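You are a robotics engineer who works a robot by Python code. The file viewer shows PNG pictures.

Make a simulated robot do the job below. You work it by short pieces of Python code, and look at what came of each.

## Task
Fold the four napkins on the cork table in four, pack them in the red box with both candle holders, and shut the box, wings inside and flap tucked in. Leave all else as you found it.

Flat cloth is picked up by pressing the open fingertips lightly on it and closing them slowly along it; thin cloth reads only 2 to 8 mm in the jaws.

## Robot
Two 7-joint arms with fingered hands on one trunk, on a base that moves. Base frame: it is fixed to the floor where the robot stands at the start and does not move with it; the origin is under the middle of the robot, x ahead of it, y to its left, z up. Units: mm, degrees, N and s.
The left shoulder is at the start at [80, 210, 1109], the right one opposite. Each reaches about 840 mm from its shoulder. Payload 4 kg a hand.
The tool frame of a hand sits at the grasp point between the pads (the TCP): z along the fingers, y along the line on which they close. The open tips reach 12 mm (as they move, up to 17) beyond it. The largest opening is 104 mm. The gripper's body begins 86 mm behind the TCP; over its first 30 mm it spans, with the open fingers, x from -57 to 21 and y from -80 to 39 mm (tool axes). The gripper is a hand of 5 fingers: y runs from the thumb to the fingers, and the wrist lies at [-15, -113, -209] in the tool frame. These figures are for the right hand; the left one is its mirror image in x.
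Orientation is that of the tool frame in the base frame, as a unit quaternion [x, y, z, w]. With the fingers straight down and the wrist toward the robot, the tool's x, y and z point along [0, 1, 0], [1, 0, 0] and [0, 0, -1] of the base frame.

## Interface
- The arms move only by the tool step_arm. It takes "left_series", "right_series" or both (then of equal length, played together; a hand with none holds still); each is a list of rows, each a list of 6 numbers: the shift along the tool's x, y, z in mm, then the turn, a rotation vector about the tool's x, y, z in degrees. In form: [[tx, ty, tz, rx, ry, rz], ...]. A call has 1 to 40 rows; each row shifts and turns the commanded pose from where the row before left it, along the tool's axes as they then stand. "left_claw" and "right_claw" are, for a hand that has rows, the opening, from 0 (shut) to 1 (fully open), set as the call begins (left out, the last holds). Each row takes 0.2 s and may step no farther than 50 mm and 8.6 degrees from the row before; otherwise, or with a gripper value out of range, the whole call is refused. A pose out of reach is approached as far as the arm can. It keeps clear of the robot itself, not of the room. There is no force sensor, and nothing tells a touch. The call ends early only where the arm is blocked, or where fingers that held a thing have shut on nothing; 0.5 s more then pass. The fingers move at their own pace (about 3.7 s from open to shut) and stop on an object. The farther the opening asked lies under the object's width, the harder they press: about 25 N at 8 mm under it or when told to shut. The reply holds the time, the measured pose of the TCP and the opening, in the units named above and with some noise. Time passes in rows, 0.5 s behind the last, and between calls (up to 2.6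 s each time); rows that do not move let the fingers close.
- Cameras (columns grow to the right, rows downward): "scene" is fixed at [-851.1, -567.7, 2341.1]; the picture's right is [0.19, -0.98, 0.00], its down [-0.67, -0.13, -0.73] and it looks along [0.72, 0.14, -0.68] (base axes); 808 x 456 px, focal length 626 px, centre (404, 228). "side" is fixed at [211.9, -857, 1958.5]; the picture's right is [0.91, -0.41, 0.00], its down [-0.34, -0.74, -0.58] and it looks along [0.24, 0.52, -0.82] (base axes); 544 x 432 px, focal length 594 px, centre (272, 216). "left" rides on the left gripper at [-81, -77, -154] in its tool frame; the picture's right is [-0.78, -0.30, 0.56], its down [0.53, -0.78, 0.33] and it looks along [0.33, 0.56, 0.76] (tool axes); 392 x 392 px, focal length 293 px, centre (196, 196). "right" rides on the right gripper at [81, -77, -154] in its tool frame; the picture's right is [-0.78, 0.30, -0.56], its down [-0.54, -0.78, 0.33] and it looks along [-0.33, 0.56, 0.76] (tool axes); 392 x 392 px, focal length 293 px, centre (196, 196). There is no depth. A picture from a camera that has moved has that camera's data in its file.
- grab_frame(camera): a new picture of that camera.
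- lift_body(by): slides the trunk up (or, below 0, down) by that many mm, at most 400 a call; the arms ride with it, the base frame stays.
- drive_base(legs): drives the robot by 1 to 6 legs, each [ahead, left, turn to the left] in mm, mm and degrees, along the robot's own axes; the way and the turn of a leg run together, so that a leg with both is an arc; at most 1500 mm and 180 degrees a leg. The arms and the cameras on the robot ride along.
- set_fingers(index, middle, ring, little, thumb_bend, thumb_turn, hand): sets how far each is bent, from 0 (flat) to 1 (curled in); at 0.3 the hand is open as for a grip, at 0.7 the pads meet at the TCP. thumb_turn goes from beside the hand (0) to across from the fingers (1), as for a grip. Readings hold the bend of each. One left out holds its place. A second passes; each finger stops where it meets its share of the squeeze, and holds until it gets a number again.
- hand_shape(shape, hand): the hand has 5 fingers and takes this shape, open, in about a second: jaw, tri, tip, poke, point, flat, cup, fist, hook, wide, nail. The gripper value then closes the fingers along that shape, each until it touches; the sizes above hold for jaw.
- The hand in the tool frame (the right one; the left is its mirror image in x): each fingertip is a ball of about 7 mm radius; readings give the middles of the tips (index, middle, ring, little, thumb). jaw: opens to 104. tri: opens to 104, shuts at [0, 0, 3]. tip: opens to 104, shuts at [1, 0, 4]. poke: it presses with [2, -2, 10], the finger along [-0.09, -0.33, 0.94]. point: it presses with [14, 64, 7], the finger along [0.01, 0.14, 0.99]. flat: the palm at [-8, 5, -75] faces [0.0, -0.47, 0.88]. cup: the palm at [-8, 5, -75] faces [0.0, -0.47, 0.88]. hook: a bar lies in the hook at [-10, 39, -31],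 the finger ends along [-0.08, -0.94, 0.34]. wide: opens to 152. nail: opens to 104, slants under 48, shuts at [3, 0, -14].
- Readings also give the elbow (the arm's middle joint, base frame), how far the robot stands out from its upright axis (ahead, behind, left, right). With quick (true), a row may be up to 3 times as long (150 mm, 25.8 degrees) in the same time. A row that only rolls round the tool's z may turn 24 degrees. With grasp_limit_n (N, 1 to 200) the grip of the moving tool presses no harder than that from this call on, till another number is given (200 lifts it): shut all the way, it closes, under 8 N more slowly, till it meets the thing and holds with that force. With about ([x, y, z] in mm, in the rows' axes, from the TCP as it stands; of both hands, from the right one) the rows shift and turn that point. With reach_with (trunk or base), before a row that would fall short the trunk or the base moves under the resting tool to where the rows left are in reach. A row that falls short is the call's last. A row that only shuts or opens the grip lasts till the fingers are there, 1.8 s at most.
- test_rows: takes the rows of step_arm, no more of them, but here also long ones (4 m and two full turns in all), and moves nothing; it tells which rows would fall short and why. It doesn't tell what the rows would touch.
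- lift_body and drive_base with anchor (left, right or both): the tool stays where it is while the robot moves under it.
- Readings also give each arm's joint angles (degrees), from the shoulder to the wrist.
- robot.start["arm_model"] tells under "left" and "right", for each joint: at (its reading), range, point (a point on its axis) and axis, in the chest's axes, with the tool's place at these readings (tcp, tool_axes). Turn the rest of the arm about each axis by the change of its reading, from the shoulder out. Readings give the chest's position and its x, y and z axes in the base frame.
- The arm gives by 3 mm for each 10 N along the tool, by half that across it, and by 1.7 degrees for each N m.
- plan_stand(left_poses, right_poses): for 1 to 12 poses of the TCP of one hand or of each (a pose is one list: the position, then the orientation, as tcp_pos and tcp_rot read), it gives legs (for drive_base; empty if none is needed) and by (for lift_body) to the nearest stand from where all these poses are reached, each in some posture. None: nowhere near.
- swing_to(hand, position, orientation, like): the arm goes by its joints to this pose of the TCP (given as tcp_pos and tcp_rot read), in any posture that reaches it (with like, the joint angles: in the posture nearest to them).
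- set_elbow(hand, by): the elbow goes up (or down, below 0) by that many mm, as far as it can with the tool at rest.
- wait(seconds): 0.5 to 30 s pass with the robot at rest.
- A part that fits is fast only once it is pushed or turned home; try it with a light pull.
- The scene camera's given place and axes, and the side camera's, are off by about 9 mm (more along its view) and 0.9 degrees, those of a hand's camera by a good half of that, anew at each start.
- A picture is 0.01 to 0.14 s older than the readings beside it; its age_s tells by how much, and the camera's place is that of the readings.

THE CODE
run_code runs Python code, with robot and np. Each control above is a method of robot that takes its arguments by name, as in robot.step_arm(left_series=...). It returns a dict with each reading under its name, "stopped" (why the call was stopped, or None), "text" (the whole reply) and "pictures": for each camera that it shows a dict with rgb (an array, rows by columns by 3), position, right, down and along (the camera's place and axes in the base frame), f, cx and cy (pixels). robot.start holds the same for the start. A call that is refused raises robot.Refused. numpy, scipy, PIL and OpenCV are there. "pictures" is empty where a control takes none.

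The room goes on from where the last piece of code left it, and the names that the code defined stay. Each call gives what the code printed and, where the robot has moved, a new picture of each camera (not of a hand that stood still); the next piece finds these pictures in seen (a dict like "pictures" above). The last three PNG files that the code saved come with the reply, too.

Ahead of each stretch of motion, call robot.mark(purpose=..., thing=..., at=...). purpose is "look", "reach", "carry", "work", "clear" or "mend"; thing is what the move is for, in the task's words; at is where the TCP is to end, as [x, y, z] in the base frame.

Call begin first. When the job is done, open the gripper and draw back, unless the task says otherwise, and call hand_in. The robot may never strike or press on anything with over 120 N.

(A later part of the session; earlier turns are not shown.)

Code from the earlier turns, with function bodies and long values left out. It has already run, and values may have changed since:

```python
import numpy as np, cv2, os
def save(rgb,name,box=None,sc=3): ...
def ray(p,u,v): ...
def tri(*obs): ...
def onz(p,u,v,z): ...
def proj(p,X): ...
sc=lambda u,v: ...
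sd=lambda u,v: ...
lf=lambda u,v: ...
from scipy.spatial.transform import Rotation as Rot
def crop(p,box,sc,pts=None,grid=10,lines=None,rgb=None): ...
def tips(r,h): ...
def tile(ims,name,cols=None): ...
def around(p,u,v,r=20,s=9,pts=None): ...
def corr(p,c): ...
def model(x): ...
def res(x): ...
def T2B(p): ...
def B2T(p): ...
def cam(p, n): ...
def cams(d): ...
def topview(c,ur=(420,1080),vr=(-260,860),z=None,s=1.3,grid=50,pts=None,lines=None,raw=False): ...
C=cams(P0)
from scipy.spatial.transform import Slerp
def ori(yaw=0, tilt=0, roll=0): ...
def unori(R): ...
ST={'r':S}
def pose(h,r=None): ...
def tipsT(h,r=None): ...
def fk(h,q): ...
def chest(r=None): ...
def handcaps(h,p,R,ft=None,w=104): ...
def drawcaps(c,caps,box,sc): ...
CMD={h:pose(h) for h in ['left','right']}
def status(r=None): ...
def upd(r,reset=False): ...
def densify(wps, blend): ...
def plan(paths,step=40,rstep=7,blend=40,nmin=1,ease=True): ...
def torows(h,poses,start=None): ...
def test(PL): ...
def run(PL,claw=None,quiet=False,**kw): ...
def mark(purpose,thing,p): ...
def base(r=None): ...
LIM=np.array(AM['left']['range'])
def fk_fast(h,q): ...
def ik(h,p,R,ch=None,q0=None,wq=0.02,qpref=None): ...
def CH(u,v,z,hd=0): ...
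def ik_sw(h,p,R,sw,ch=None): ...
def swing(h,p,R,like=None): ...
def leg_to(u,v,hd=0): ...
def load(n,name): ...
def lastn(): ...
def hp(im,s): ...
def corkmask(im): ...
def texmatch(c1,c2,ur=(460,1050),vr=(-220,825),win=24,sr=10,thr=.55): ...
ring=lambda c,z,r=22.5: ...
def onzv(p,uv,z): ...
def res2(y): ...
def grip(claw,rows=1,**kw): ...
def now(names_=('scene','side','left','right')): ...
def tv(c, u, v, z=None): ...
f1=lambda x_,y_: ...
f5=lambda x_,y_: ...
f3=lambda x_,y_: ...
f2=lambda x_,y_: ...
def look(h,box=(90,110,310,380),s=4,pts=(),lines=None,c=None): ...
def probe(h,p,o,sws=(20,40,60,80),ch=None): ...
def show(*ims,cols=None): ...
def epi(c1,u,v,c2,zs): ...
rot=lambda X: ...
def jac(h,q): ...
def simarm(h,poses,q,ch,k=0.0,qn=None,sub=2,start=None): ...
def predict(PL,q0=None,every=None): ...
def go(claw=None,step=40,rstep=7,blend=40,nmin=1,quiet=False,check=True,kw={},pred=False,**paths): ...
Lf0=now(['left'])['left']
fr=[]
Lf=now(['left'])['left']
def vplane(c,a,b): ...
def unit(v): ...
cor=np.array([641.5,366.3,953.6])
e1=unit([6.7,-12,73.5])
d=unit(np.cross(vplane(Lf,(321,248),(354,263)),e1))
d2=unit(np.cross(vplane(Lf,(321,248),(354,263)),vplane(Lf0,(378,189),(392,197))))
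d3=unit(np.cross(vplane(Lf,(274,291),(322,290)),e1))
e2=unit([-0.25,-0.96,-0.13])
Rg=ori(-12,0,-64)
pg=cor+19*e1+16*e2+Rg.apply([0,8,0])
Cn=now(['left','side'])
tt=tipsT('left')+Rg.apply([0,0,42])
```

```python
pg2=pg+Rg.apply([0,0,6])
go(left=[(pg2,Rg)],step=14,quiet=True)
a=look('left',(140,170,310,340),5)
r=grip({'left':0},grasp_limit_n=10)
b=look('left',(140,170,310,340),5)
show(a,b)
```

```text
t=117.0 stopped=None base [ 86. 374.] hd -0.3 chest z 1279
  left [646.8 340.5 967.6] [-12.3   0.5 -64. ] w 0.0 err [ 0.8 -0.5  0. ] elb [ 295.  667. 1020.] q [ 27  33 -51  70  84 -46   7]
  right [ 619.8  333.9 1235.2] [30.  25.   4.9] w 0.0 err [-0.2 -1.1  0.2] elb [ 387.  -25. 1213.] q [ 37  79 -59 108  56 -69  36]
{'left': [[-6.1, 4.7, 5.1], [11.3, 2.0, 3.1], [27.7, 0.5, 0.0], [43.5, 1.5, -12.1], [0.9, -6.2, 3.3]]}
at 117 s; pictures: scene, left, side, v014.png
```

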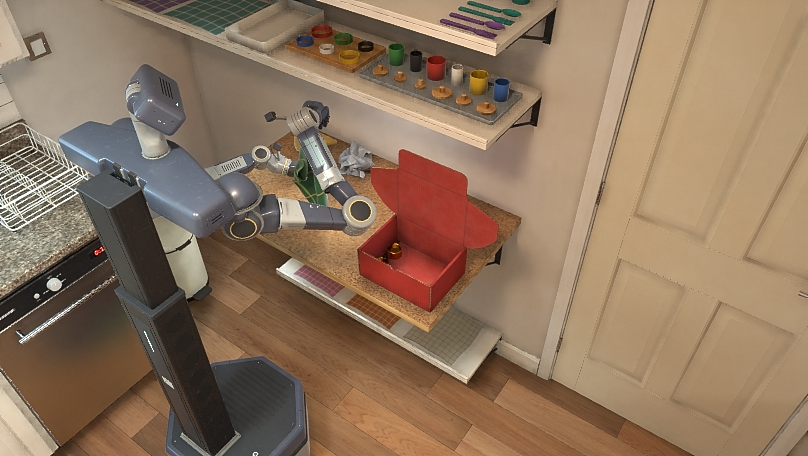

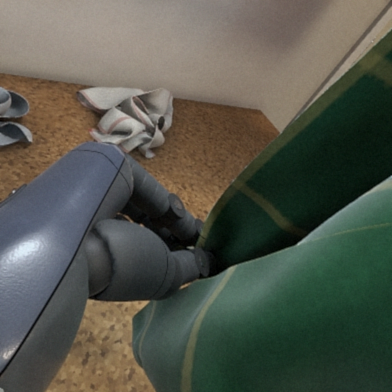

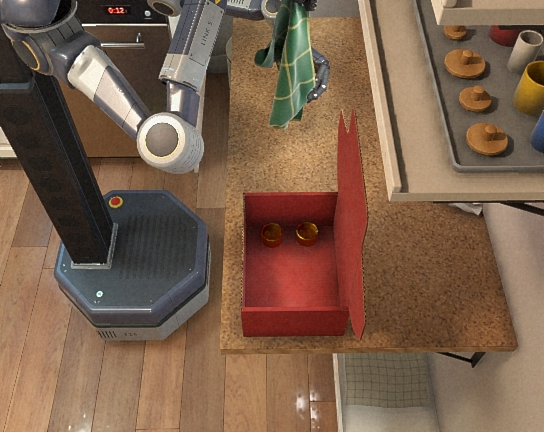

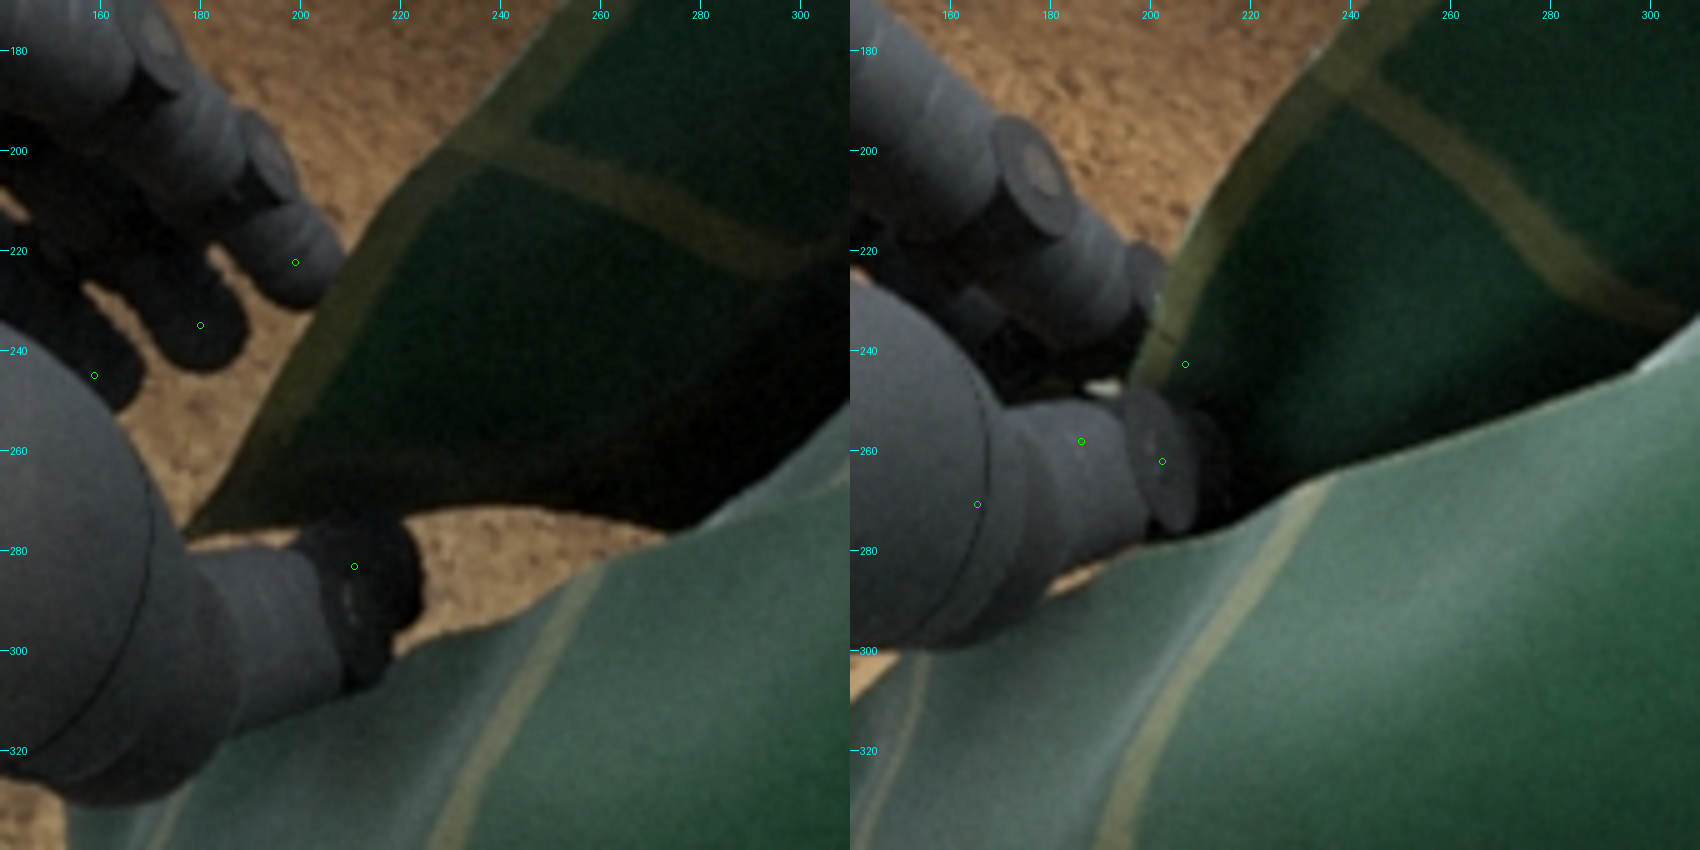

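```python
def spread(cen,sep,oL,oR,n=4,slack=12):
    pl,Rl=CMD['left'];pr,Rr_=CMD['right'];c0=(pl+pr)/2;d0=pl-pr;L0=np.linalg.norm(d0);d0=d0/L0
    d1=np.array([0,1.,0]);ax=np.cross(d0,d1);ang=np.arctan2(np.linalg.norm(ax),d0@d1);ax=unit(ax)
    sl=Slerp([0,1],Rot.concatenate([Rl,oL]));sr=Slerp([0,1],Rot.concatenate([Rr_,oR]));WL=[];WR=[]
    for t in np.arange(1,n+1)/n:
        c=c0+(np.array(cen,float)-c0)*t;d=Rot.from_rotvec(ax*ang*t).apply(d0)*(L0+(sep-L0)*t-slack*np.sin(np.pi*t)**.5*(t<1))/2
        WL.append((c+d,sl(t)));WR.append((c-d,sr(t)))
    return dict(left=WL,right=WR)
mark('work','green napkin',(590,520,1160))
go(**spread((590,390,1165),258,ori(-12,15,0),ori(12,15,0)),step=30,pred=True)
r=upd(robot.wait(seconds=1))
Cn=now()
show(crop(Cn['left'],(130,150,392,392),3.5,grid=20),crop(Cn['right'],(0,150,262,392),3.5,grid=20))
show(crop(Cn['side'],(230,0,350,160),6),crop(Cn['scene'],(240,100,370,240),7))
```

```text
pred left q [ 43.  65. -56. 119.  41. -92.  37.] elb [ 354.  781. 1141.] min elb z 1020 v range 676.0 781.0 margins [ 61.  59.  88.  28.  85.  23. 135.] max j6 -47
 pred right q [ 44.  78. -67. 118.  47. -84.  51.] elb [ 361.  -49. 1208.] min elb z 1208 v range -53.0 -27.0 margins [ 62.  44.  80.  29. 107.  31. 121.] max j6 -70
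t=119.8 stopped=None base [ 86. 374.] hd -0.3 chest z 1279
  left [ 589.7  518.9 1164.4] [-12.   15.2   0.2] w 0.0 err [-0.3 -0.1 -0.6] elb [ 351.  777. 1137.] q [ 43  64 -55 119  41 -92  36]
  right [ 589.8  260.8 1165.5] [12.  15.2 -0.1] w 0.0 err [-0.2 -0.2  0.5] elb [ 360.  -51. 1210.] q [ 44  78 -67 118  47 -84  51]
at 121 s; pictures: scene, right, left, side, v015.png, v016.png
```

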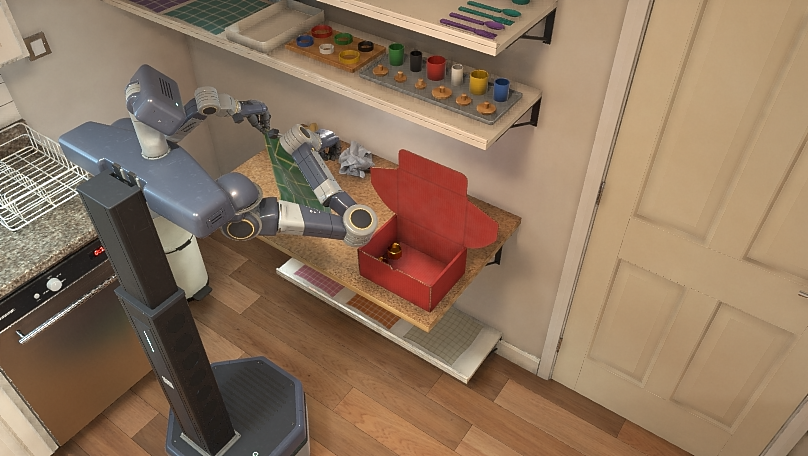

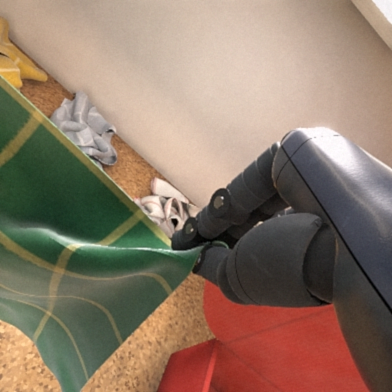

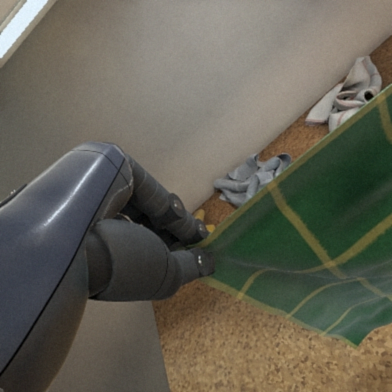

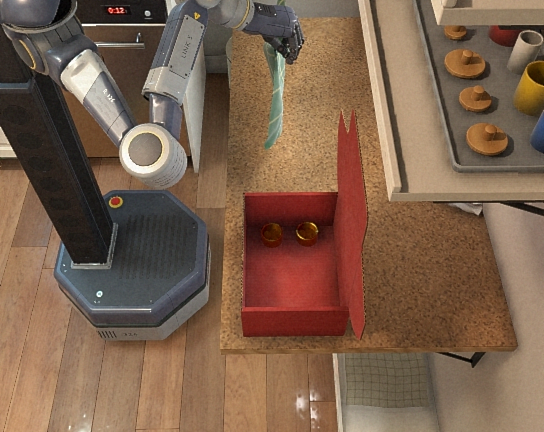

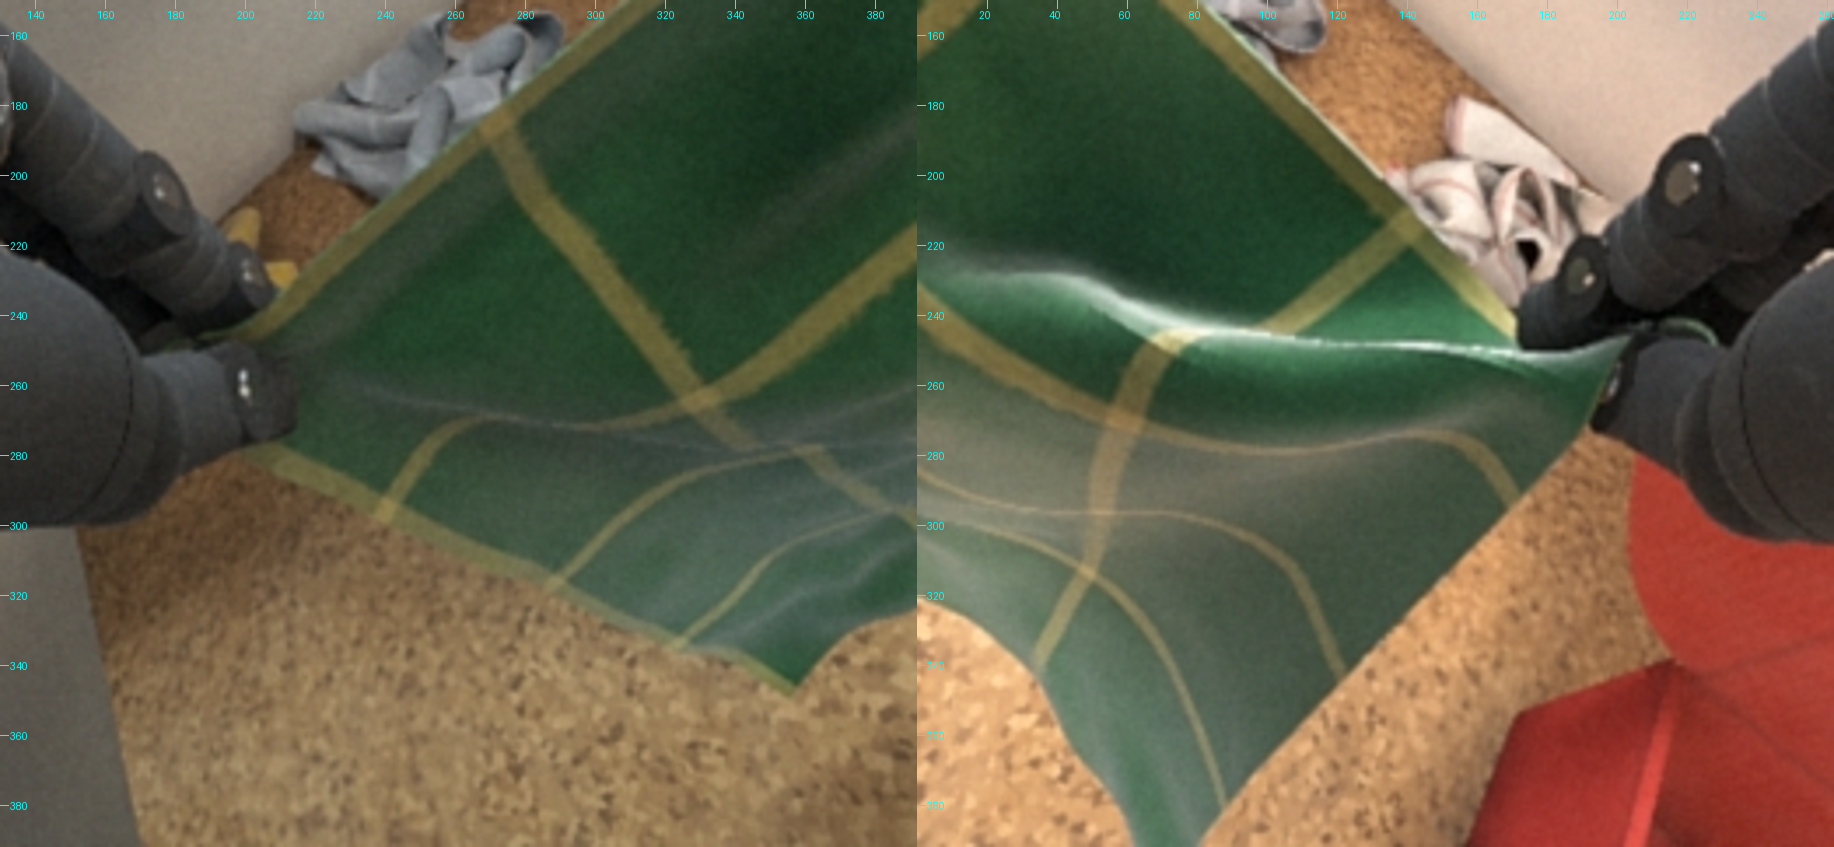

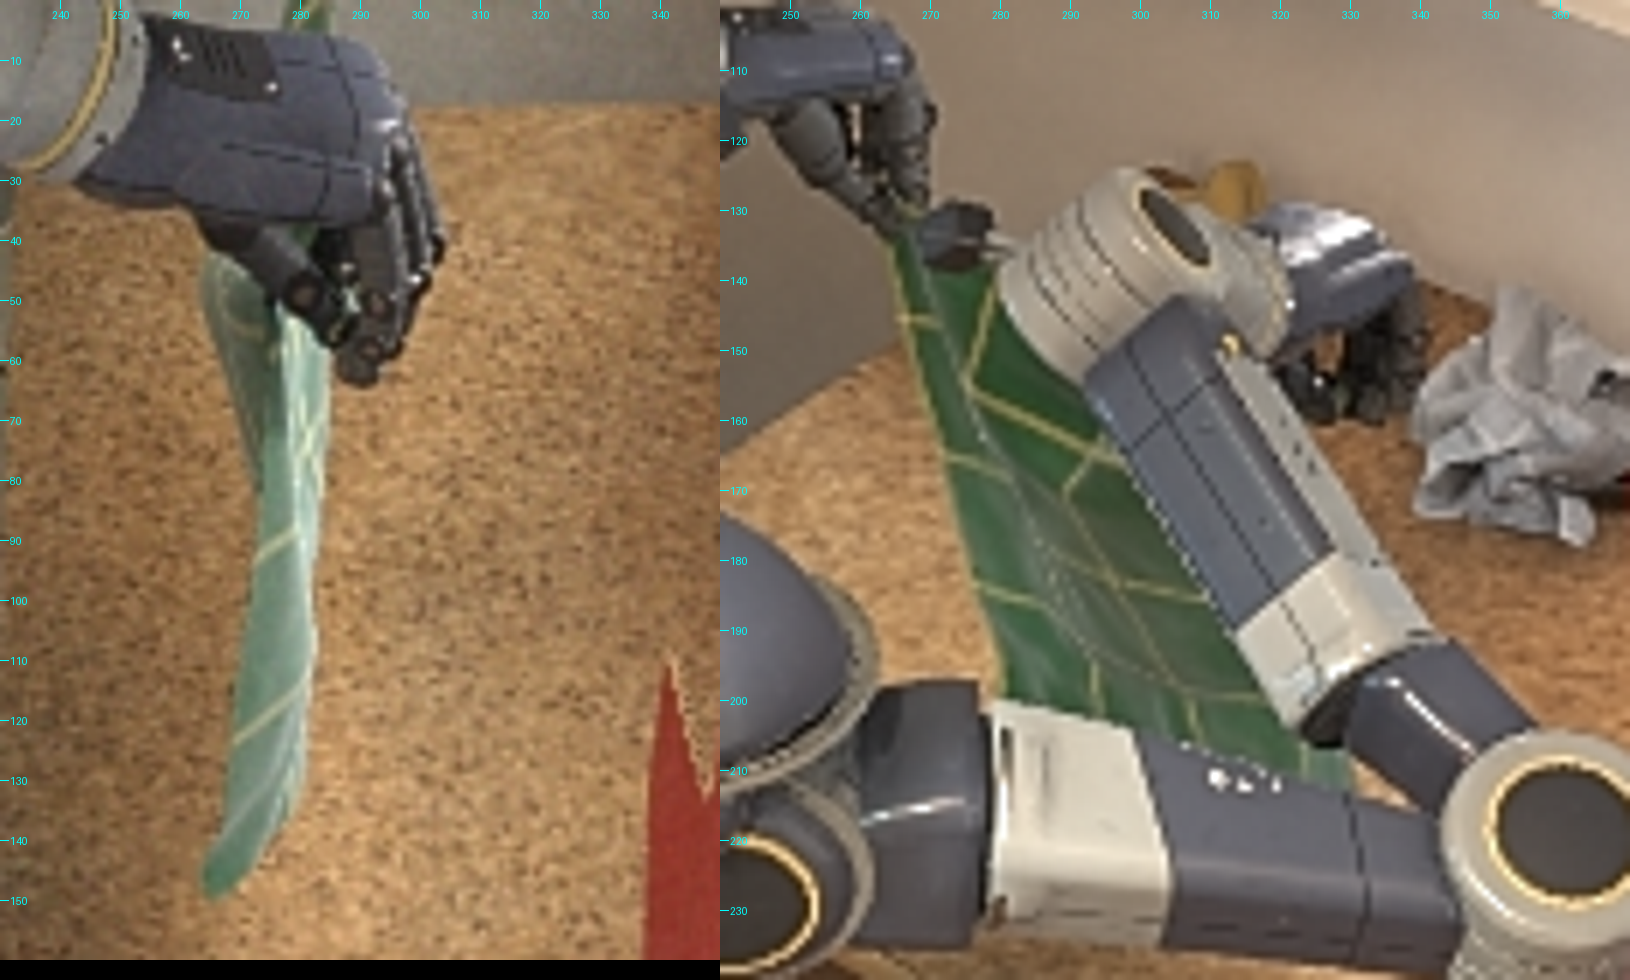

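```python
def simseq(seq,ch,q0,p0):
    q=dict(q0);P=dict(p0);keep=dict(CMD)
    try:
        for name,paths in seq:
            CMD.update(P);PL=plan(paths)
            for h,ps in PL.items():
                o=simarm(h,ps,q[h],ch);Qs=np.array([a for a,_ in o]);E=np.array([b for _,b in o]);q[h]=Qs[-1];P[h]=ps[-1]
                mg=np.minimum(Qs-LIM[:,0],LIM[:,1]-Qs).min(0)
                print('%-8s %-5s'%(name,h),'q',Qs[-1].round(0).astype(int),'elb',E[-1].round(0).astype(int),'minz %.0f maxv %.0f'%(E[:,2].min(),E[:,1].max()),'marg',mg.round(0).astype(int),'j6max %.0f j2min %.0f'%(Qs[:,5].max(),Qs[:,1].min()))
    finally: CMD.update(keep)
    return q,P
def both(u,z,vc,sep,tilt,toe=10,du=0):
    return ((u+du,vc+sep/2,z),ori(-toe,tilt)),((u-du,vc-sep/2,z),ori(toe,tilt))
def bothpath(*w):
    return dict(left=[a for a,b in w],right=[b for a,b in w])
for bu,bv,cz in [(0,520,1279),(-20,540,1260)]:
    print(bu,bv,cz)
    d=np.array([bu-86,bv-374,cz-1279.]);p0={h:(CMD[h][0]+d,CMD[h][1]) for h in CMD};q0={h:ST['r'][h+'_joint angles'] for h in CMD}
    vc=706
    seq=[('lower',bothpath(both(440,1130,vc,266,15),both(440,1060,vc,266,15))),
     ('drag',bothpath(both(600,940,vc,266,15),both(710,850,vc,266,15))),
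     ('fold',bothpath(both(580,915,vc,266,20),both(440,832,vc,266,30))),
     ('edge',dict(left=[((400,870,900),ori(-25,35)),((495,900,850),ori(-60,38)),((495,846,822),ori(-60,38))])),
     ('fold2',dict(left=[((495,720,950),ori(-70,20)),((495,570,835),ori(-80,0))],right=[((400,400,900),ori(20,30))]*2)),
     ('pick',dict(right=[((390,600,850),ori(15,38)),((437,630,822),ori(15,38))]))]
    simseq(seq,CH(bu+3,bv,cz),q0,p0)
print([onz(C['scene'],188/2.2,352/2.2,z) for z in (980,1010,1040)])
```

```text
0 520 1279
lower    left  q [ 88  33 -61 122  49 -81  -9] elb [  69  886 1020] minz 1020 maxv 953 marg [ 19  62  86  22 108  23 138] j6max -81 j2min 33
lower    right q [ 10  73 -89 113  22 -95  85] elb [ 360  243 1191] minz 1191 maxv 248 marg [ 66  44  58  28 119  15  87] j6max -86 j2min 73
drag     left  q [ 35  51 -56  37  66 -27 -31] elb [ 257  875 1081] minz 1020 maxv 898 marg [ 20  73  84  27  98  37 141] j6max -27 j2min 32
drag     right q [-11  63 -92  24  26 -27  69] elb [ 348  346 1146] minz 1146 maxv 346 marg [ 94  52  52  22 138  23  87] j6max -27 j2min 63
fold     left  q [ 95 -15 -39  91  60 -64 -91] elb [ 78 640 993] minz 979 maxv 893 marg [  0  51  68  42 103  51  81] j6max -28 j2min -15
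fold     right q [  15   41 -119   84  -32  -76  110] elb [ 275  243 1061] minz 1061 maxv 324 marg [ 92  61  28  32 132  39  62] j6max -32 j2min 41
edge     left  q [  57   40  -43   28  103  -88 -118] elb [ 170  891 1039] minz 979 maxv 909 marg [ 11  54 104  20  60  23  54] j6max -69 j2min -12
fold2    left  q [ 30  40 -67  68  67 -65 -59] elb [ 233  840 1043] minz 1022 maxv 886 marg [44 84 80 34 63 28 60] j6max -65 j2min 34
fold2    right q [  66   64 -147  115  -50  -54  113] elb [ 184   53 1167] minz 1068 maxv 225 marg [ 41  55   0  32 114  39  51] j6max -54 j2min 43
pick     right q [ 10  11 -83  72 -72 -53 100] elb [132 283 985] minz 981 maxv 286 marg [42 63  0 33 86 48 62] j6max -48 j2min 4
-20 540 1260
lower    left  q [ 80  38 -59 122  47 -81  -1] elb [  77  930 1018] minz 1018 maxv 976 marg [ 27  61  88  25 110  23 138] j6max -81 j2min 38
lower    right q [ 15  74 -86 113  25 -93  81] elb [ 335  239 1179] minz 1179 maxv 244 marg [ 65  43  61  29 119  17  91] j6max -85 j2min 74
drag     left  q [ 31  54 -55  35  63 -28 -26] elb [ 255  887 1074] minz 1016 maxv 928 marg [ 29  70  85  28 101  36 146] j6max -28 j2min 37
drag     right q [ -9  65 -89  23  31 -26  60] elb [ 332  356 1134] minz 1134 maxv 356 marg [ 90  50  55  21 133  25  92] j6max -26 j2min 65
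fold     left  q [ -67  -46   51   95  150    0 -112] elb [ -40  960 1068] minz 965 maxv 960 marg [ 9  0 66  0  0 37  1] j6max -0 j2min -66
fold     right q [  23   42 -118   88  -33  -72  104] elb [ 245  235 1043] minz 1043 maxv 333 marg [ 84  59  29  31 131  43  68] j6max -31 j2min 42
edge     left  q [-107  -52   82   36  154  -73 -121] elb [ 112  987 1079] minz 1070 maxv 1010 marg [ 0  7 65 30  6 37 51] j6max -3 j2min -59
fold2    left  q [-107  -49   88   82   74  -55  -44] elb [ 109  976 1064] minz 1064 maxv 1021 marg [ 0  0 59 40 13 46 54] j6max -47 j2min -66
fold2    right q [  63   73 -147  116  -47  -53  119] elb [ 183   67 1189] minz 1052 maxv 217 marg [ 44  51   0  31 117  44  52] j6max -53 j2min 44
pick     right q [  17   28 -106   77  -54  -63  104] elb [195 272 998] minz 998 maxv 272 marg [ 46  55   0  31 110  43  56] j6max -56 j2min 28
[array([ 259.9, 1136.9,  980. ]), array([ 241.8, 1092.5, 1010. ]), array([ 223.8, 1048.1, 1040. ])]
at 121 s; pictures: none, as the robot has not moved
```

```python
for bu,bv,cz,tl in [(-40,375,1200,25),(-70,375,1180,30),(0,375,1200,20),(-40,375,1240,25)]:
    print(bu,bv,cz,tl)
    d=np.array([bu-86,bv-374,cz-1279.]);p0={h:(CMD[h][0]+d,CMD[h][1]) for h in CMD};q0={h:ST['r'][h+'_joint angles'] for h in CMD}
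    vc=395
    seq=[('lower',bothpath(both(440,1060,vc,266,tl,15))),
     ('drag',bothpath(both(600,940,vc,266,tl,15),both(700,860,vc,266,tl,15))),
     ('fold',bothpath(both(580,915,vc,266,tl,15),both(440,832,vc,266,tl,15))),
     ('grasp',dict(left=[((450,580,880),ori(-30,20)),((560,540,880),ori(-70,0)),((560,540,832),ori(-70,0))],right=[((400,300,880),ori(15,30)),((400,530,850),ori(15,38)),((437,530,822),ori(15,38))])),
     ('fold2',dict(left=[((560,400,940),ori(-70,0)),((560,262,835),ori(-70,0))],right=[((437,400,940),ori(-20,25,25)),((437,262,835),ori(-50,15,25))])),
     ('pick',dict(right=[((390,300,870),ori(0,38)),((437,320,822),ori(10,38))]))]
    simseq(seq,CH(bu+3,bv,cz),q0,p0)
```

```text
-40 375 1200 25
lower    left  q [ 56  48 -65 130  31 -79  29] elb [148 779 994] minz 994 maxv 782 marg [ 51  67  82  17 128  29 139] j6max -79 j2min 48
lower    right q [ 54  67 -78 129  30 -74  52] elb [ 186  -67 1081] minz 1081 maxv -60 marg [ 53  51  69  18 125  36 120] j6max -74 j2min 67
drag     left  q [ 27  54 -67  54  35 -23  15] elb [ 244  713 1018] minz 981 maxv 775 marg [ 51  70  78  20 129  39 145] j6max -23 j2min 45
drag     right q [ 25  61 -84  53  25 -21  43] elb [ 271   38 1056] minz 1048 maxv 38 marg [ 53  58  62  21 136  44 121] j6max -21 j2min 60
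fold     left  q [ 107   24 -125  109    8  -33   12] elb [-13 709 930] minz 915 maxv 738 marg [  0  72  22  38 132  71 153] j6max -26 j2min 18
fold     right q [  84   34 -121  109  -12  -38   48] elb [ 43 -11 958] minz 958 maxv 27 marg [ 23  64  26  38 141  72 124] j6max -24 j2min 34
grasp    left  q [ 35  68 -86  51 104 -59 -64] elb [ 259  761 1089] minz 939 maxv 845 marg [  6  52  29  37  60  53 108] j6max -35 j2min 28
grasp    right q [  92  -16 -139   76  -77  -36   72] elb [ 30 235 908] minz 901 maxv 235 marg [ 15  50   6  29  87  67 100] j6max -36 j2min -16
fold2    left  q [ -5  72 -86  35 100 -46 -41] elb [ 326  581 1106] minz 1093 maxv 760 marg [ 73  44  59  33  60  56 110] j6max -46 j2min 69
fold2    right q [  88   -3 -122  101  -53  -77   96] elb [ 24 173 901] minz 901 maxv 232 marg [16 51  8 42 89 38 76] j6max -38 j2min -15
pick     right q [  70   32 -130  101  -55  -49   91] elb [ 84   4 952] minz 900 maxv 162 marg [ 20  65   9  36 109  38  76] j6max -49 j2min -1
-70 375 1180 30
lower    left  q [ 54  50 -63 126  30 -73  28] elb [127 778 978] minz 978 maxv 782 marg [ 53  62  84  21 125  26 137] j6max -73 j2min 50
lower    right q [ 53  67 -76 126  27 -69  51] elb [ 160  -64 1060] minz 1060 maxv -53 marg [ 54  48  71  21 121  34 121] j6max -69 j2min 67
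drag     left  q [ 24  57 -68  47  39 -16  14] elb [ 230  706 1012] minz 966 maxv 774 marg [ 53  67  79  24 125  45 145] j6max -16 j2min 46
drag     right q [ 22  62 -81  47  22 -15  45] elb [ 250   51 1040] minz 1030 maxv 51 marg [ 54  58  65  24 139  49 122] j6max -15 j2min 60
fold     left  q [ 106   19 -118  107   14  -31    2] elb [-34 683 898] minz 893 maxv 735 marg [  1  69  29  40 131  76 153] j6max -20 j2min 16
fold     right q [  82   31 -115  106  -12  -33   44] elb [ 16   5 927] minz 927 maxv 39 marg [ 25  63  32  41 145  77 126] j6max -18 j2min 31
grasp    left  q [ 28  67 -72  42  95 -67 -67] elb [ 246  731 1059] minz 902 maxv 806 marg [  9  53  38  40  69  45 105] j6max -34 j2min 21
grasp    right q [  86  -25 -120   75  -78  -26   60] elb [-14 283 904] minz 881 maxv 283 marg [ 21  41  27  31  86  67 112] j6max -26 j2min -25
fold2    left  q [-12  73 -71  21  94 -53 -49] elb [ 293  547 1085] minz 1062 maxv 729 marg [ 80  47  74  19  69  48 108] j6max -53 j2min 68
fold2    right q [ 83 -28 -95  99 -67 -58  78] elb [-25 303 915] minz 904 maxv 321 marg [22 33 28 44 89 57 94] j6max -28 j2min -33
pick     right q [ 16 -11 -35 100 -32 -19  27] elb [-60 175 889] minz 889 maxv 293 marg [27 40 53 36 98 58 95] j6max -19 j2min -26
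0 375 1200 20
lower    left  q [ 56  51 -63 135  36 -89  32] elb [ 194  786 1005] minz 1005 maxv 786 marg [ 51  62  84  12 124  23 136] j6max -89 j2min 51
lower    right q [ 54  70 -75 135  37 -82  55] elb [ 232  -70 1094] minz 1094 maxv -54 marg [ 53  47  72  12 119  31 117] j6max -82 j2min 70
drag     left  q [ 32  51 -68  64  32 -34  17] elb [ 264  725 1005] minz 982 maxv 782 marg [ 51  73  76  14 130  29 141] j6max -34 j2min 45
drag     right q [ 30  61 -85  64  28 -30  41] elb [ 296   18 1053] minz 1051 maxv 18 marg [ 53  55  61  15 130  36 118] j6max -30 j2min 60
fold     left  q [ 107   31 -131  116    4  -40   23] elb [ 18 742 949] minz 922 maxv 743 marg [  0  75  16  31 134  62 149] j6max -37 j2min 21
fold     right q [  85   39 -127  115  -11  -46   52] elb [ 84 -33 977] minz 976 maxv 9 marg [ 22  64  20  32 138  64 120] j6max -33 j2min 39
grasp    left  q [  42   76 -103   65  116  -49  -61] elb [ 287  795 1130] minz 963 maxv 874 marg [  4  38  22  30  47  64 111] j6max -17 j2min 36
grasp    right q [  87  -11 -144   80  -76  -44   76] elb [ 67 207 903] minz 900 maxv 207 marg [11 55  0 24 88 58 96] j6max -44 j2min -11
fold2    left  q [   0   78 -106   50  110  -36  -30] elb [ 376  607 1146] minz 1136 maxv 793 marg [ 66  35  40  48  48  67 113] j6max -36 j2min 77
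fold2    right q [  87    6 -133  106  -50  -87  104] elb [ 69 119 904] minz 900 maxv 202 marg [20 56  4 37 90 28 68] j6max -47 j2min -10
pick     right q [  69   36 -140  105  -57  -59   97] elb [138 -16 969] minz 906 maxv 110 marg [ 20  74   0  32 106  28  68] j6max -59 j2min 8
-40 375 1240 25
lower    left  q [ 63  40 -74 129  24 -72  24] elb [ 109  764 1006] minz 1006 maxv 780 marg [ 44  64  73  18 126  26 137] j6max -72 j2min 40
lower    right q [ 58  61 -88 129  20 -68  52] elb [ 163  -66 1095] minz 1095 maxv -54 marg [ 49  49  59  18 121  33 120] j6max -68 j2min 61
drag     left  q [ 26  53 -71  47  36 -16  17] elb [ 246  706 1055] minz 1003 maxv 761 marg [ 44  71  71  21 128  46 149] j6max -16 j2min 39
drag     right q [ 22  59 -85  46  19 -15  49] elb [ 270   51 1084] minz 1075 maxv 51 marg [ 49  64  57  22 145  49 120] j6max -15 j2min 56
fold     left  q [ 107   25 -129  103    4  -26   17] elb [-13 713 972] minz 957 maxv 731 marg [  0  74  18  44 133  78 152] j6max -20 j2min 18
fold     right q [  88   31 -126  102  -19  -31   51] elb [ 31   3 989] minz 989 maxv 38 marg [ 19  67  21  45 145  78 121] j6max -19 j2min 31
grasp    left  q [  21   87 -147   46    6   42   84] elb [ 318  704 1242] minz 984 maxv 864 marg [ 6 21  0 43 68 73 87] j6max 42 j2min 30
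grasp    right q [  97  -15 -145   68  -86  -35   85] elb [ 38 230 947] minz 940 maxv 230 marg [ 8 51  0 36 78 71 87] j6max -32 j2min -15
fold2    left  q [ -15   81 -147   28    1   35  114] elb [ 332  518 1212] minz 1212 maxv 700 marg [ 87  22   0  26 158  74  58] j6max 41 j2min 81
fold2    right q [  95    0 -131   95  -53  -75  104] elb [ 25 156 941] minz 940 maxv 225 marg [11 52  2 46 82 40 68] j6max -37 j2min -14
pick     right q [  76   26 -133   93  -64  -44   97] elb [ 63  21 979] minz 941 maxv 147 marg [ 13  67   3  43 100  41  68] j6max -44 j2min 1
at 121 s; pictures: none, as the robot has not moved
```

```python
for bu,bv,cz,tl in [(-40,385,1130,25),(-60,385,1090,30),(-20,385,1100,30)]:
    print(bu,bv,cz,tl)
    d=np.array([bu-86,bv-374,cz-1279.]);p0={h:(CMD[h][0]+d,CMD[h][1]) for h in CMD};q0={h:ST['r'][h+'_joint angles'] for h in CMD}
    vc=380
    seq=[('lower',bothpath(both(450,1020,vc,266,tl,15))),
     ('drag',bothpath(both(600,940,vc,266,tl,15),both(700,860,vc,266,tl,15))),
     ('fold',bothpath(both(580,915,vc,266,tl,15),both(440,832,vc,266,tl,15))),
     ('grasp',dict(left=[((450,560,880),ori(-30,20)),((560,520,880),ori(-70,0)),((560,520,832),ori(-70,0))],right=[((410,300,880),ori(25,30)),((410,500,850),ori(30,38)),((437,515,822),ori(30,38))])),
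     ('fold2',dict(left=[((560,380,940),ori(-70,0)),((560,245,835),ori(-70,0))],right=[((437,380,940),ori(-10,25,25)),((437,245,835),ori(-45,15,25))])),
     ('pick',dict(right=[((390,280,870),ori(0,38)),((437,300,822),ori(10,38))]))]
    simseq(seq,CH(bu+3,bv,cz),q0,p0)
```

```text
-40 385 1130 25
lower    left  q [ 46  57 -60 127  32 -84  36] elb [199 787 958] minz 958 maxv 788 marg [ 61  63  87  20 127  26 136] j6max -84 j2min 57
lower    right q [ 57  70 -70 127  40 -73  46] elb [ 178  -68 1024] minz 1024 maxv -56 marg [ 50  50  77  20 121  36 123] j6max -73 j2min 70
drag     left  q [ 26  58 -63  61  32 -34  20] elb [259 722 964] minz 947 maxv 785 marg [ 61  66  83  23 132  33 137] j6max -34 j2min 54
drag     right q [ 30  65 -78  61  37 -29  29] elb [ 265   23 1002] minz 999 maxv 23 marg [ 51  55  69  22 126  44 127] j6max -29 j2min 65
fold     left  q [  92   21 -111  119    6  -50   16] elb [ 19 711 852] minz 849 maxv 755 marg [ 15  67  36  28 134  59 146] j6max -38 j2min 20
fold     right q [  82   40 -111  119    4  -46   38] elb [ 49 -20 904] minz 904 maxv 14 marg [ 25  60  36  28 129  65 134] j6max -32 j2min 40
grasp    left  q [ 32  68 -71  59  90 -69 -52] elb [ 265  760 1013] minz 857 maxv 819 marg [ 20  52  44  27  73  42 120] j6max -52 j2min 24
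grasp    right q [ 15  17 -73  96 -33 -40  51] elb [116 137 842] minz 832 maxv 146 marg [ 25  71  35  21 131  68 121] j6max -40 j2min 5
fold2    left  q [ -8  75 -72  37  86 -56 -33] elb [ 329  575 1046] minz 1016 maxv 757 marg [ 76  44  75  35  74  45 121] j6max -56 j2min 69
fold2    right q [ 20   4 -51 115 -42 -83  81] elb [ 44 159 831] minz 831 maxv 159 marg [ 87  70  75  27 122  29  91] j6max -42 j2min 4
pick     right q [  0 -16 -17 115 -17 -25  13] elb [-57 171 847] minz 830 maxv 197 marg [ 85  43  95  22 113  35  94] j6max -25 j2min -23
-60 385 1090 30
lower    left  q [ 44  61 -55 125  33 -82  36] elb [196 787 936] minz 936 maxv 788 marg [ 63  60  92  22 124  24 136] j6max -82 j2min 61
lower    right q [ 55  73 -65 125  41 -72  45] elb [170 -66 997] minz 997 maxv -46 marg [ 52  47  80  22 119  33 122] j6max -72 j2min 73
drag     left  q [ 25  60 -61  60  32 -32  19] elb [247 720 934] minz 919 maxv 785 marg [ 63  64  86  25 132  35 137] j6max -32 j2min 57
drag     right q [ 29  67 -75  60  37 -27  29] elb [251  25 971] minz 967 maxv 25 marg [ 53  52  72  25 125  46 128] j6max -27 j2min 67
fold     left  q [ 82  18 -97 120   9 -50  12] elb [ 15 696 806] minz 806 maxv 754 marg [ 25  65  50  27 134  60 146] j6max -35 j2min 18
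fold     right q [  78   39 -103  120    6  -46   36] elb [ 41 -16 861] minz 861 maxv 16 marg [ 29  58  44  27 130  66 134] j6max -30 j2min 39
grasp    left  q [ 28  72 -65  53  90 -74 -53] elb [262 746 990] minz 812 maxv 815 marg [ 31  48  58  27  73  37 119] j6max -54 j2min 22
grasp    right q [ 14  31 -77  98 -24 -48  55] elb [161 121 830] minz 826 maxv 121 marg [ 30  80  45  21 140  60 117] j6max -47 j2min 29
fold2    left  q [-11  79 -67  30  86 -61 -37] elb [ 312  557 1027] minz 994 maxv 743 marg [ 80  40  80  28  74  40 121] j6max -61 j2min 73
fold2    right q [ 20  17 -54 115 -34 -94  81] elb [ 88 136 801] minz 801 maxv 139 marg [ 87  83  71  28 130  20  91] j6max -50 j2min 17
pick     right q [ 22 -10 -37 118 -10 -35   4] elb [-46 191 798] minz 791 maxv 206 marg [ 76  51  86  19 120  23  93] j6max -35 j2min -15
-20 385 1100 30
lower    left  q [ 47  59 -57 133  32 -86  38] elb [220 791 934] minz 934 maxv 791 marg [ 60  61  90  14 124  24 134] j6max -86 j2min 59
lower    right q [ 59  71 -67 133  40 -75  48] elb [191 -74 998] minz 998 maxv -47 marg [ 48  47  80  14 119  32 121] j6max -75 j2min 71
drag     left  q [ 31  55 -64  72  25 -36  24] elb [259 736 921] minz 912 maxv 789 marg [ 60  67  83  17 133  32 135] j6max -36 j2min 53
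drag     right q [ 36  63 -77  72  28 -31  36] elb [264   5 961] minz 960 maxv 5 marg [ 49  54  70  16 127  42 125] j6max -31 j2min 63
fold     left  q [ 103   24 -122  126    3  -47   19] elb [ 16 723 830] minz 822 maxv 759 marg [  4  70  25  21 140  59 145] j6max -38 j2min 21
fold     right q [  91   40 -118  126   -1  -44   39] elb [ 39 -21 875] minz 875 maxv -2 marg [ 16  62  29  21 137  64 132] j6max -33 j2min 40
grasp    left  q [ 35  68 -68  67  87 -74 -47] elb [276 770 979] minz 831 maxv 816 marg [  9  52  34  20  75  37 125] j6max -50 j2min 25
grasp    right q [ 14  17 -74 103 -31 -46  48] elb [136 138 812] minz 804 maxv 139 marg [ 17  74  30  15 133  60 124] j6max -45 j2min 8
fold2    left  q [ -5  75 -70  47  80 -60 -25] elb [ 350  591 1016] minz 982 maxv 767 marg [ 73  44  77  45  77  40 127] j6max -60 j2min 68
fold2    right q [ 17   5 -51 121 -43 -90  78] elb [ 69 158 801] minz 801 maxv 158 marg [ 90  71  74  22 121  20  94] j6max -48 j2min 5
pick     right q [ -1 -18 -18 122 -18 -30  12] elb [-49 169 821] minz 800 maxv 190 marg [ 89  42  95  15 112  28  96] j6max -30 j2min -24
at 121 s; pictures: none, as the robot has not moved
```

```python
mark('work','green napkin',(690,520,860))
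r=upd(robot.drive_base(legs=[leg_to(-70,378)]),True)
r=upd(robot.lift_body(by=-165),True);status()
vc=392
go(**bothpath(both(540,925,vc,264,22,14),both(680,868,vc,266,25,14)),step=[25,22],blend=60,pred=True)
Cn=now()
UR=(380,760);VR=(200,600)
show(*[topview(Cn[k],UR,VR,s=2.3) for k in ('side','scene','left','right')],cols=2)
```

```text
t=125.5 stopped=None base [-68. 375.] hd -0.2 chest z 1114
  left [ 432.7  524.9 1000.5] [-11.6  15.3   0. ] w 0.0 err [0. 0. 0.] elb [194. 782. 972.] q [ 43  64 -55 119  41 -93  36]
  right [ 433.3  266.8 1000.9] [12.4 14.9  0. ] w 0.0 err [0. 0. 0.] elb [ 207.  -46. 1045.] q [ 44  78 -67 118  47 -84  51]
 pred left q [ 26.  61. -61.  60.  35. -37.  17.] elb [234. 720. 959.] min elb z 932 v range 720.0 781.0 margins [ 64.  61.  84.  30. 125.  25. 136.] max j6 -37
 pred right q [ 27.  69. -77.  60.  37. -32.  32.] elb [ 249.   30. 1000.] min elb z 991 v range -45.0 30.0 margins [ 62.  47.  70.  31. 119.  33. 122.] max j6 -32
t=128.9 stopped=None base [-68. 375.] hd -0.2 chest z 1114
  left [680.3 524.3 867. ] [-14.   24.8  -0.1] w 0.0 err [ 0.3 -0.7 -1. ] elb [232. 719. 957.] q [ 26  60 -60  61  35 -37  16]
  right [681.  258.4 868. ] [14.1 24.9 -0. ] w 0.0 err [ 1.  -0.6  0. ] elb [ 248.   27. 1000.] q [ 27  69 -77  61  36 -33  33]
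at 129 s; pictures: scene, right, left, side, v017.png
```

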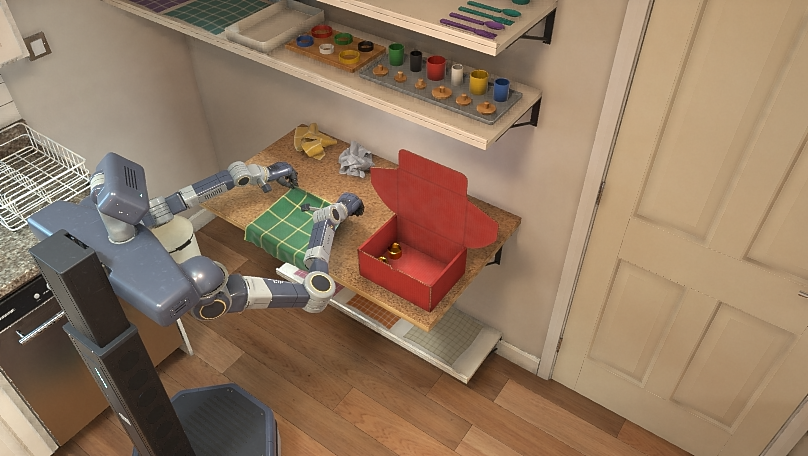

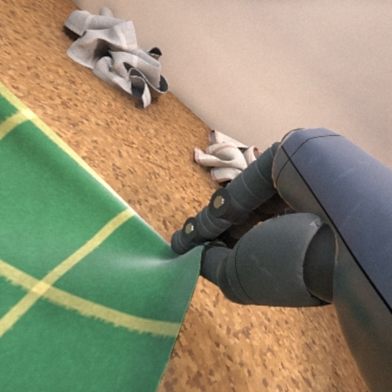

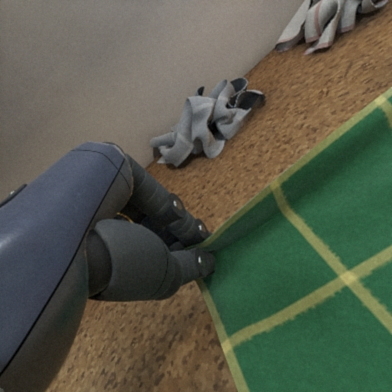

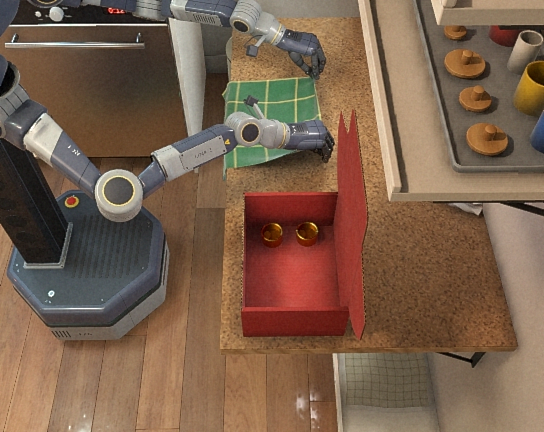

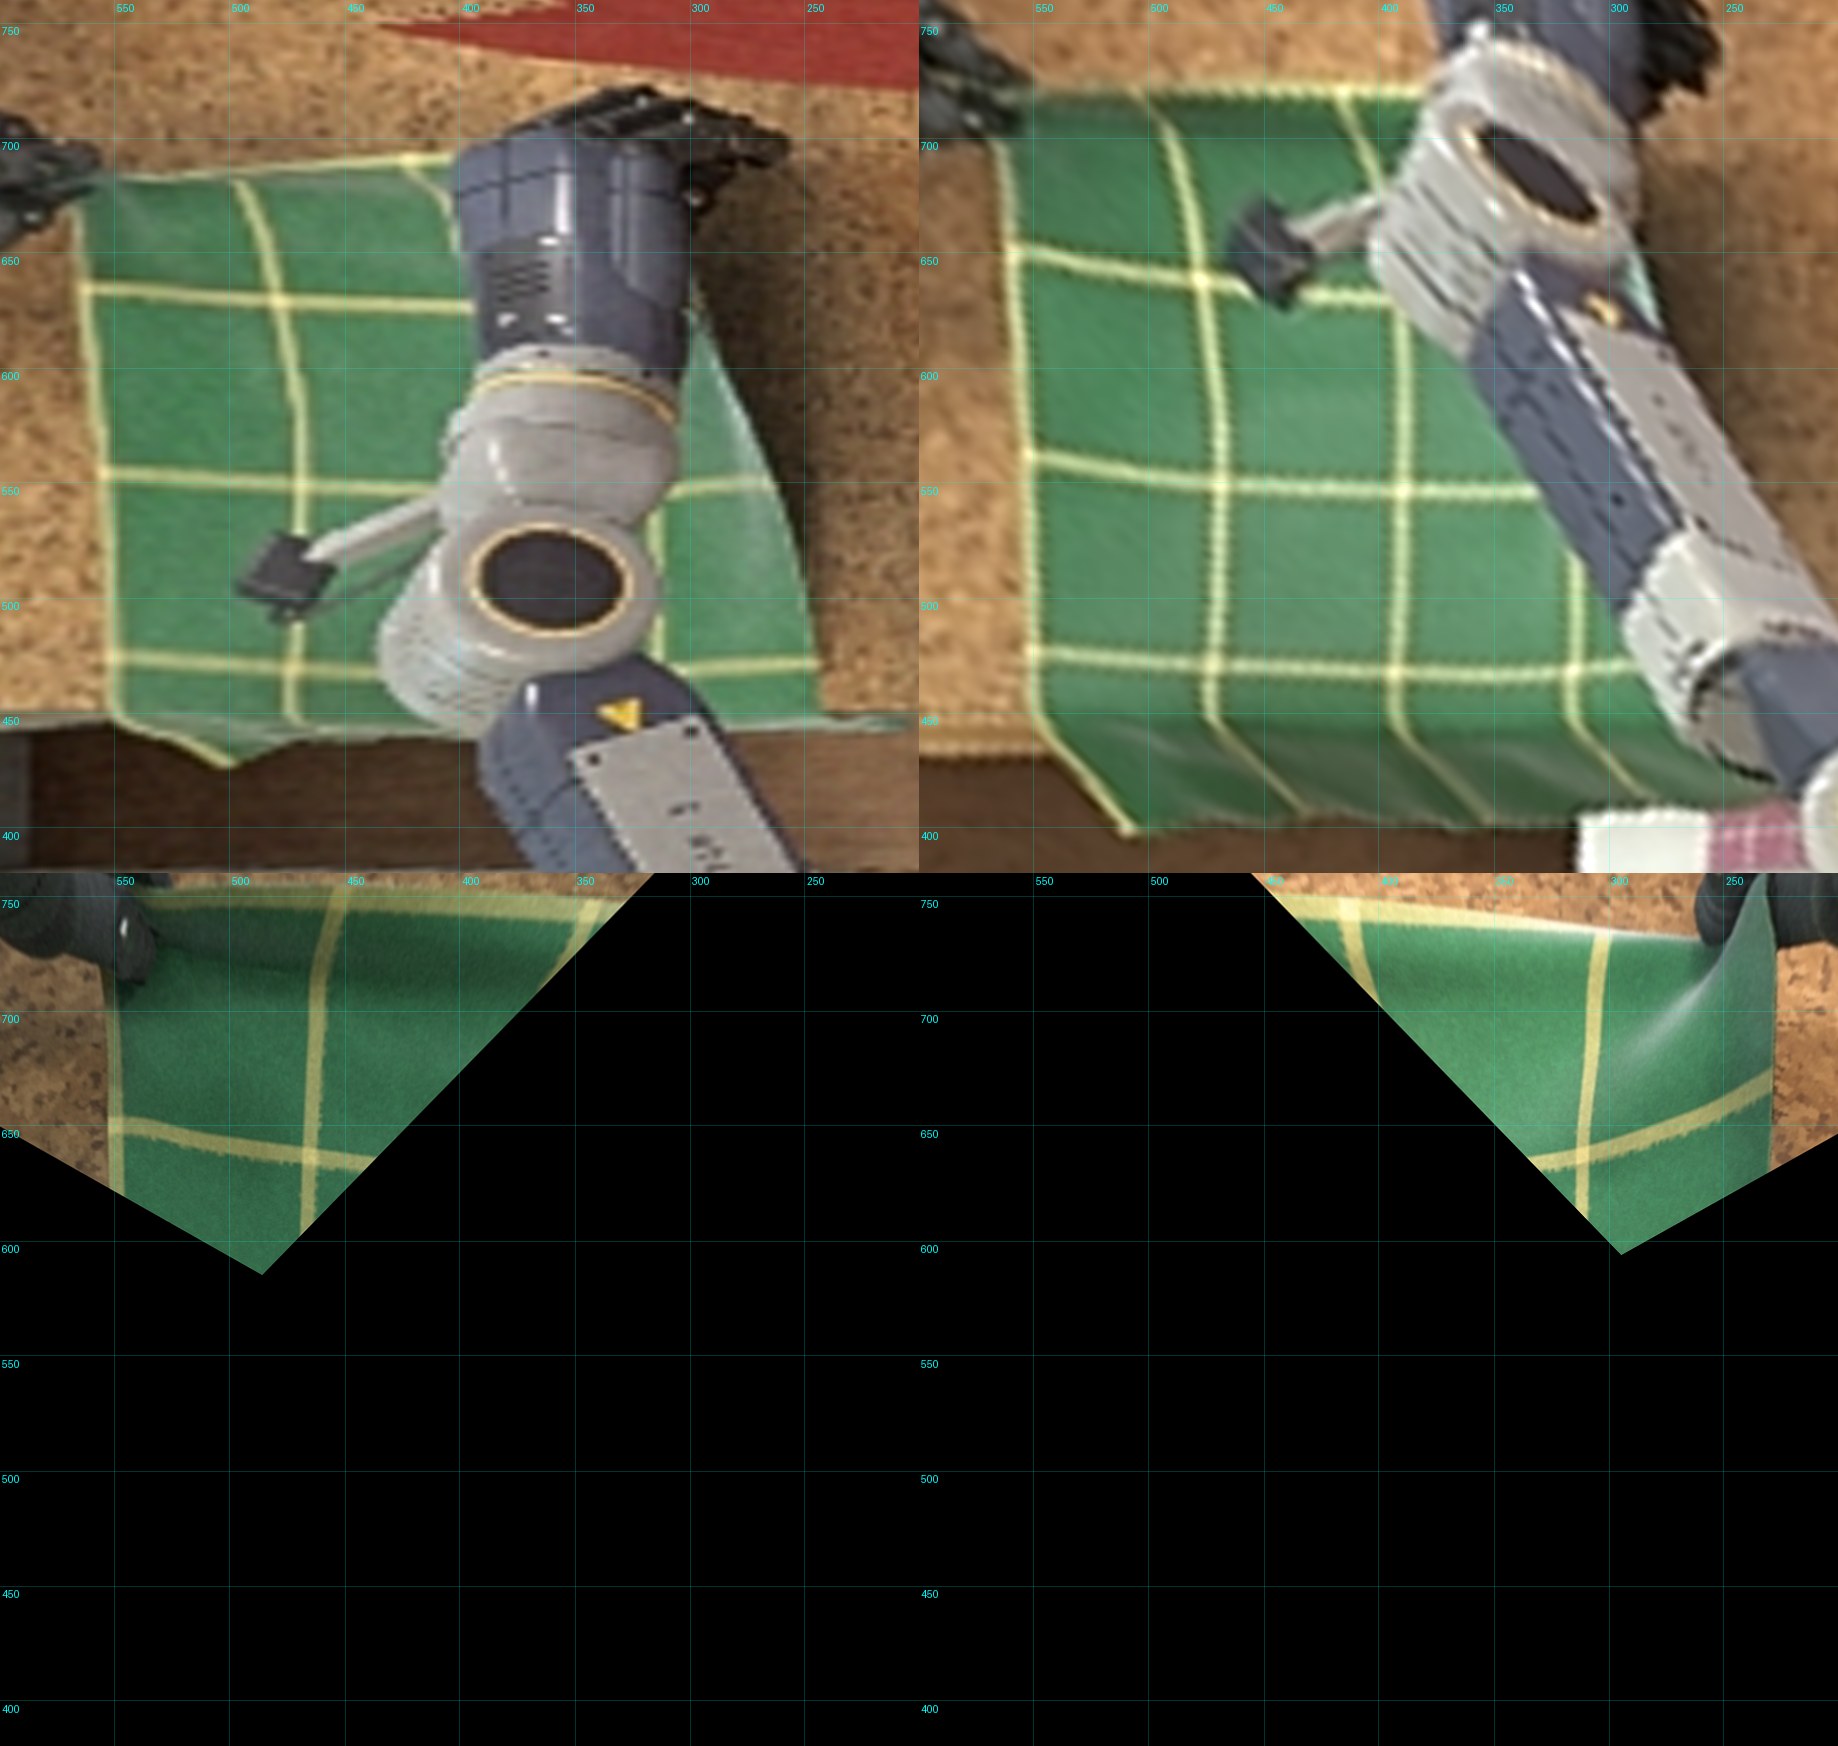

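```python
go(**bothpath(both(708,866,vc,268,25,14)),step=12)
Cn=now(['side','scene'])
UR=(380,760);VR=(200,600)
show(*[topview(Cn[k],UR,VR,s=2.3) for k in ('side','scene')],cols=2)
show(crop(Cn['side'],(205,65,275,185),7),crop(Cn['scene'],(230,210,320,280),10))
```

```text
t=130.7 stopped=None base [-68. 375.] hd -0.2 chest z 1114
  left [708.9 525.8 864.4] [-14.1  24.8  -0. ] w 0.0 err [ 0.9 -0.2 -1.6] elb [249. 705. 973.] q [ 22  64 -60  51  41 -33  12]
  right [709.4 257.7 865.4] [14.1 24.9 -0. ] w 0.0 err [ 1.4 -0.3 -0.6] elb [ 264.   46. 1011.] q [ 22  71 -76  51  43 -29  27]
at 131 s; pictures: scene, right, left, side, v018.png, v019.png
```

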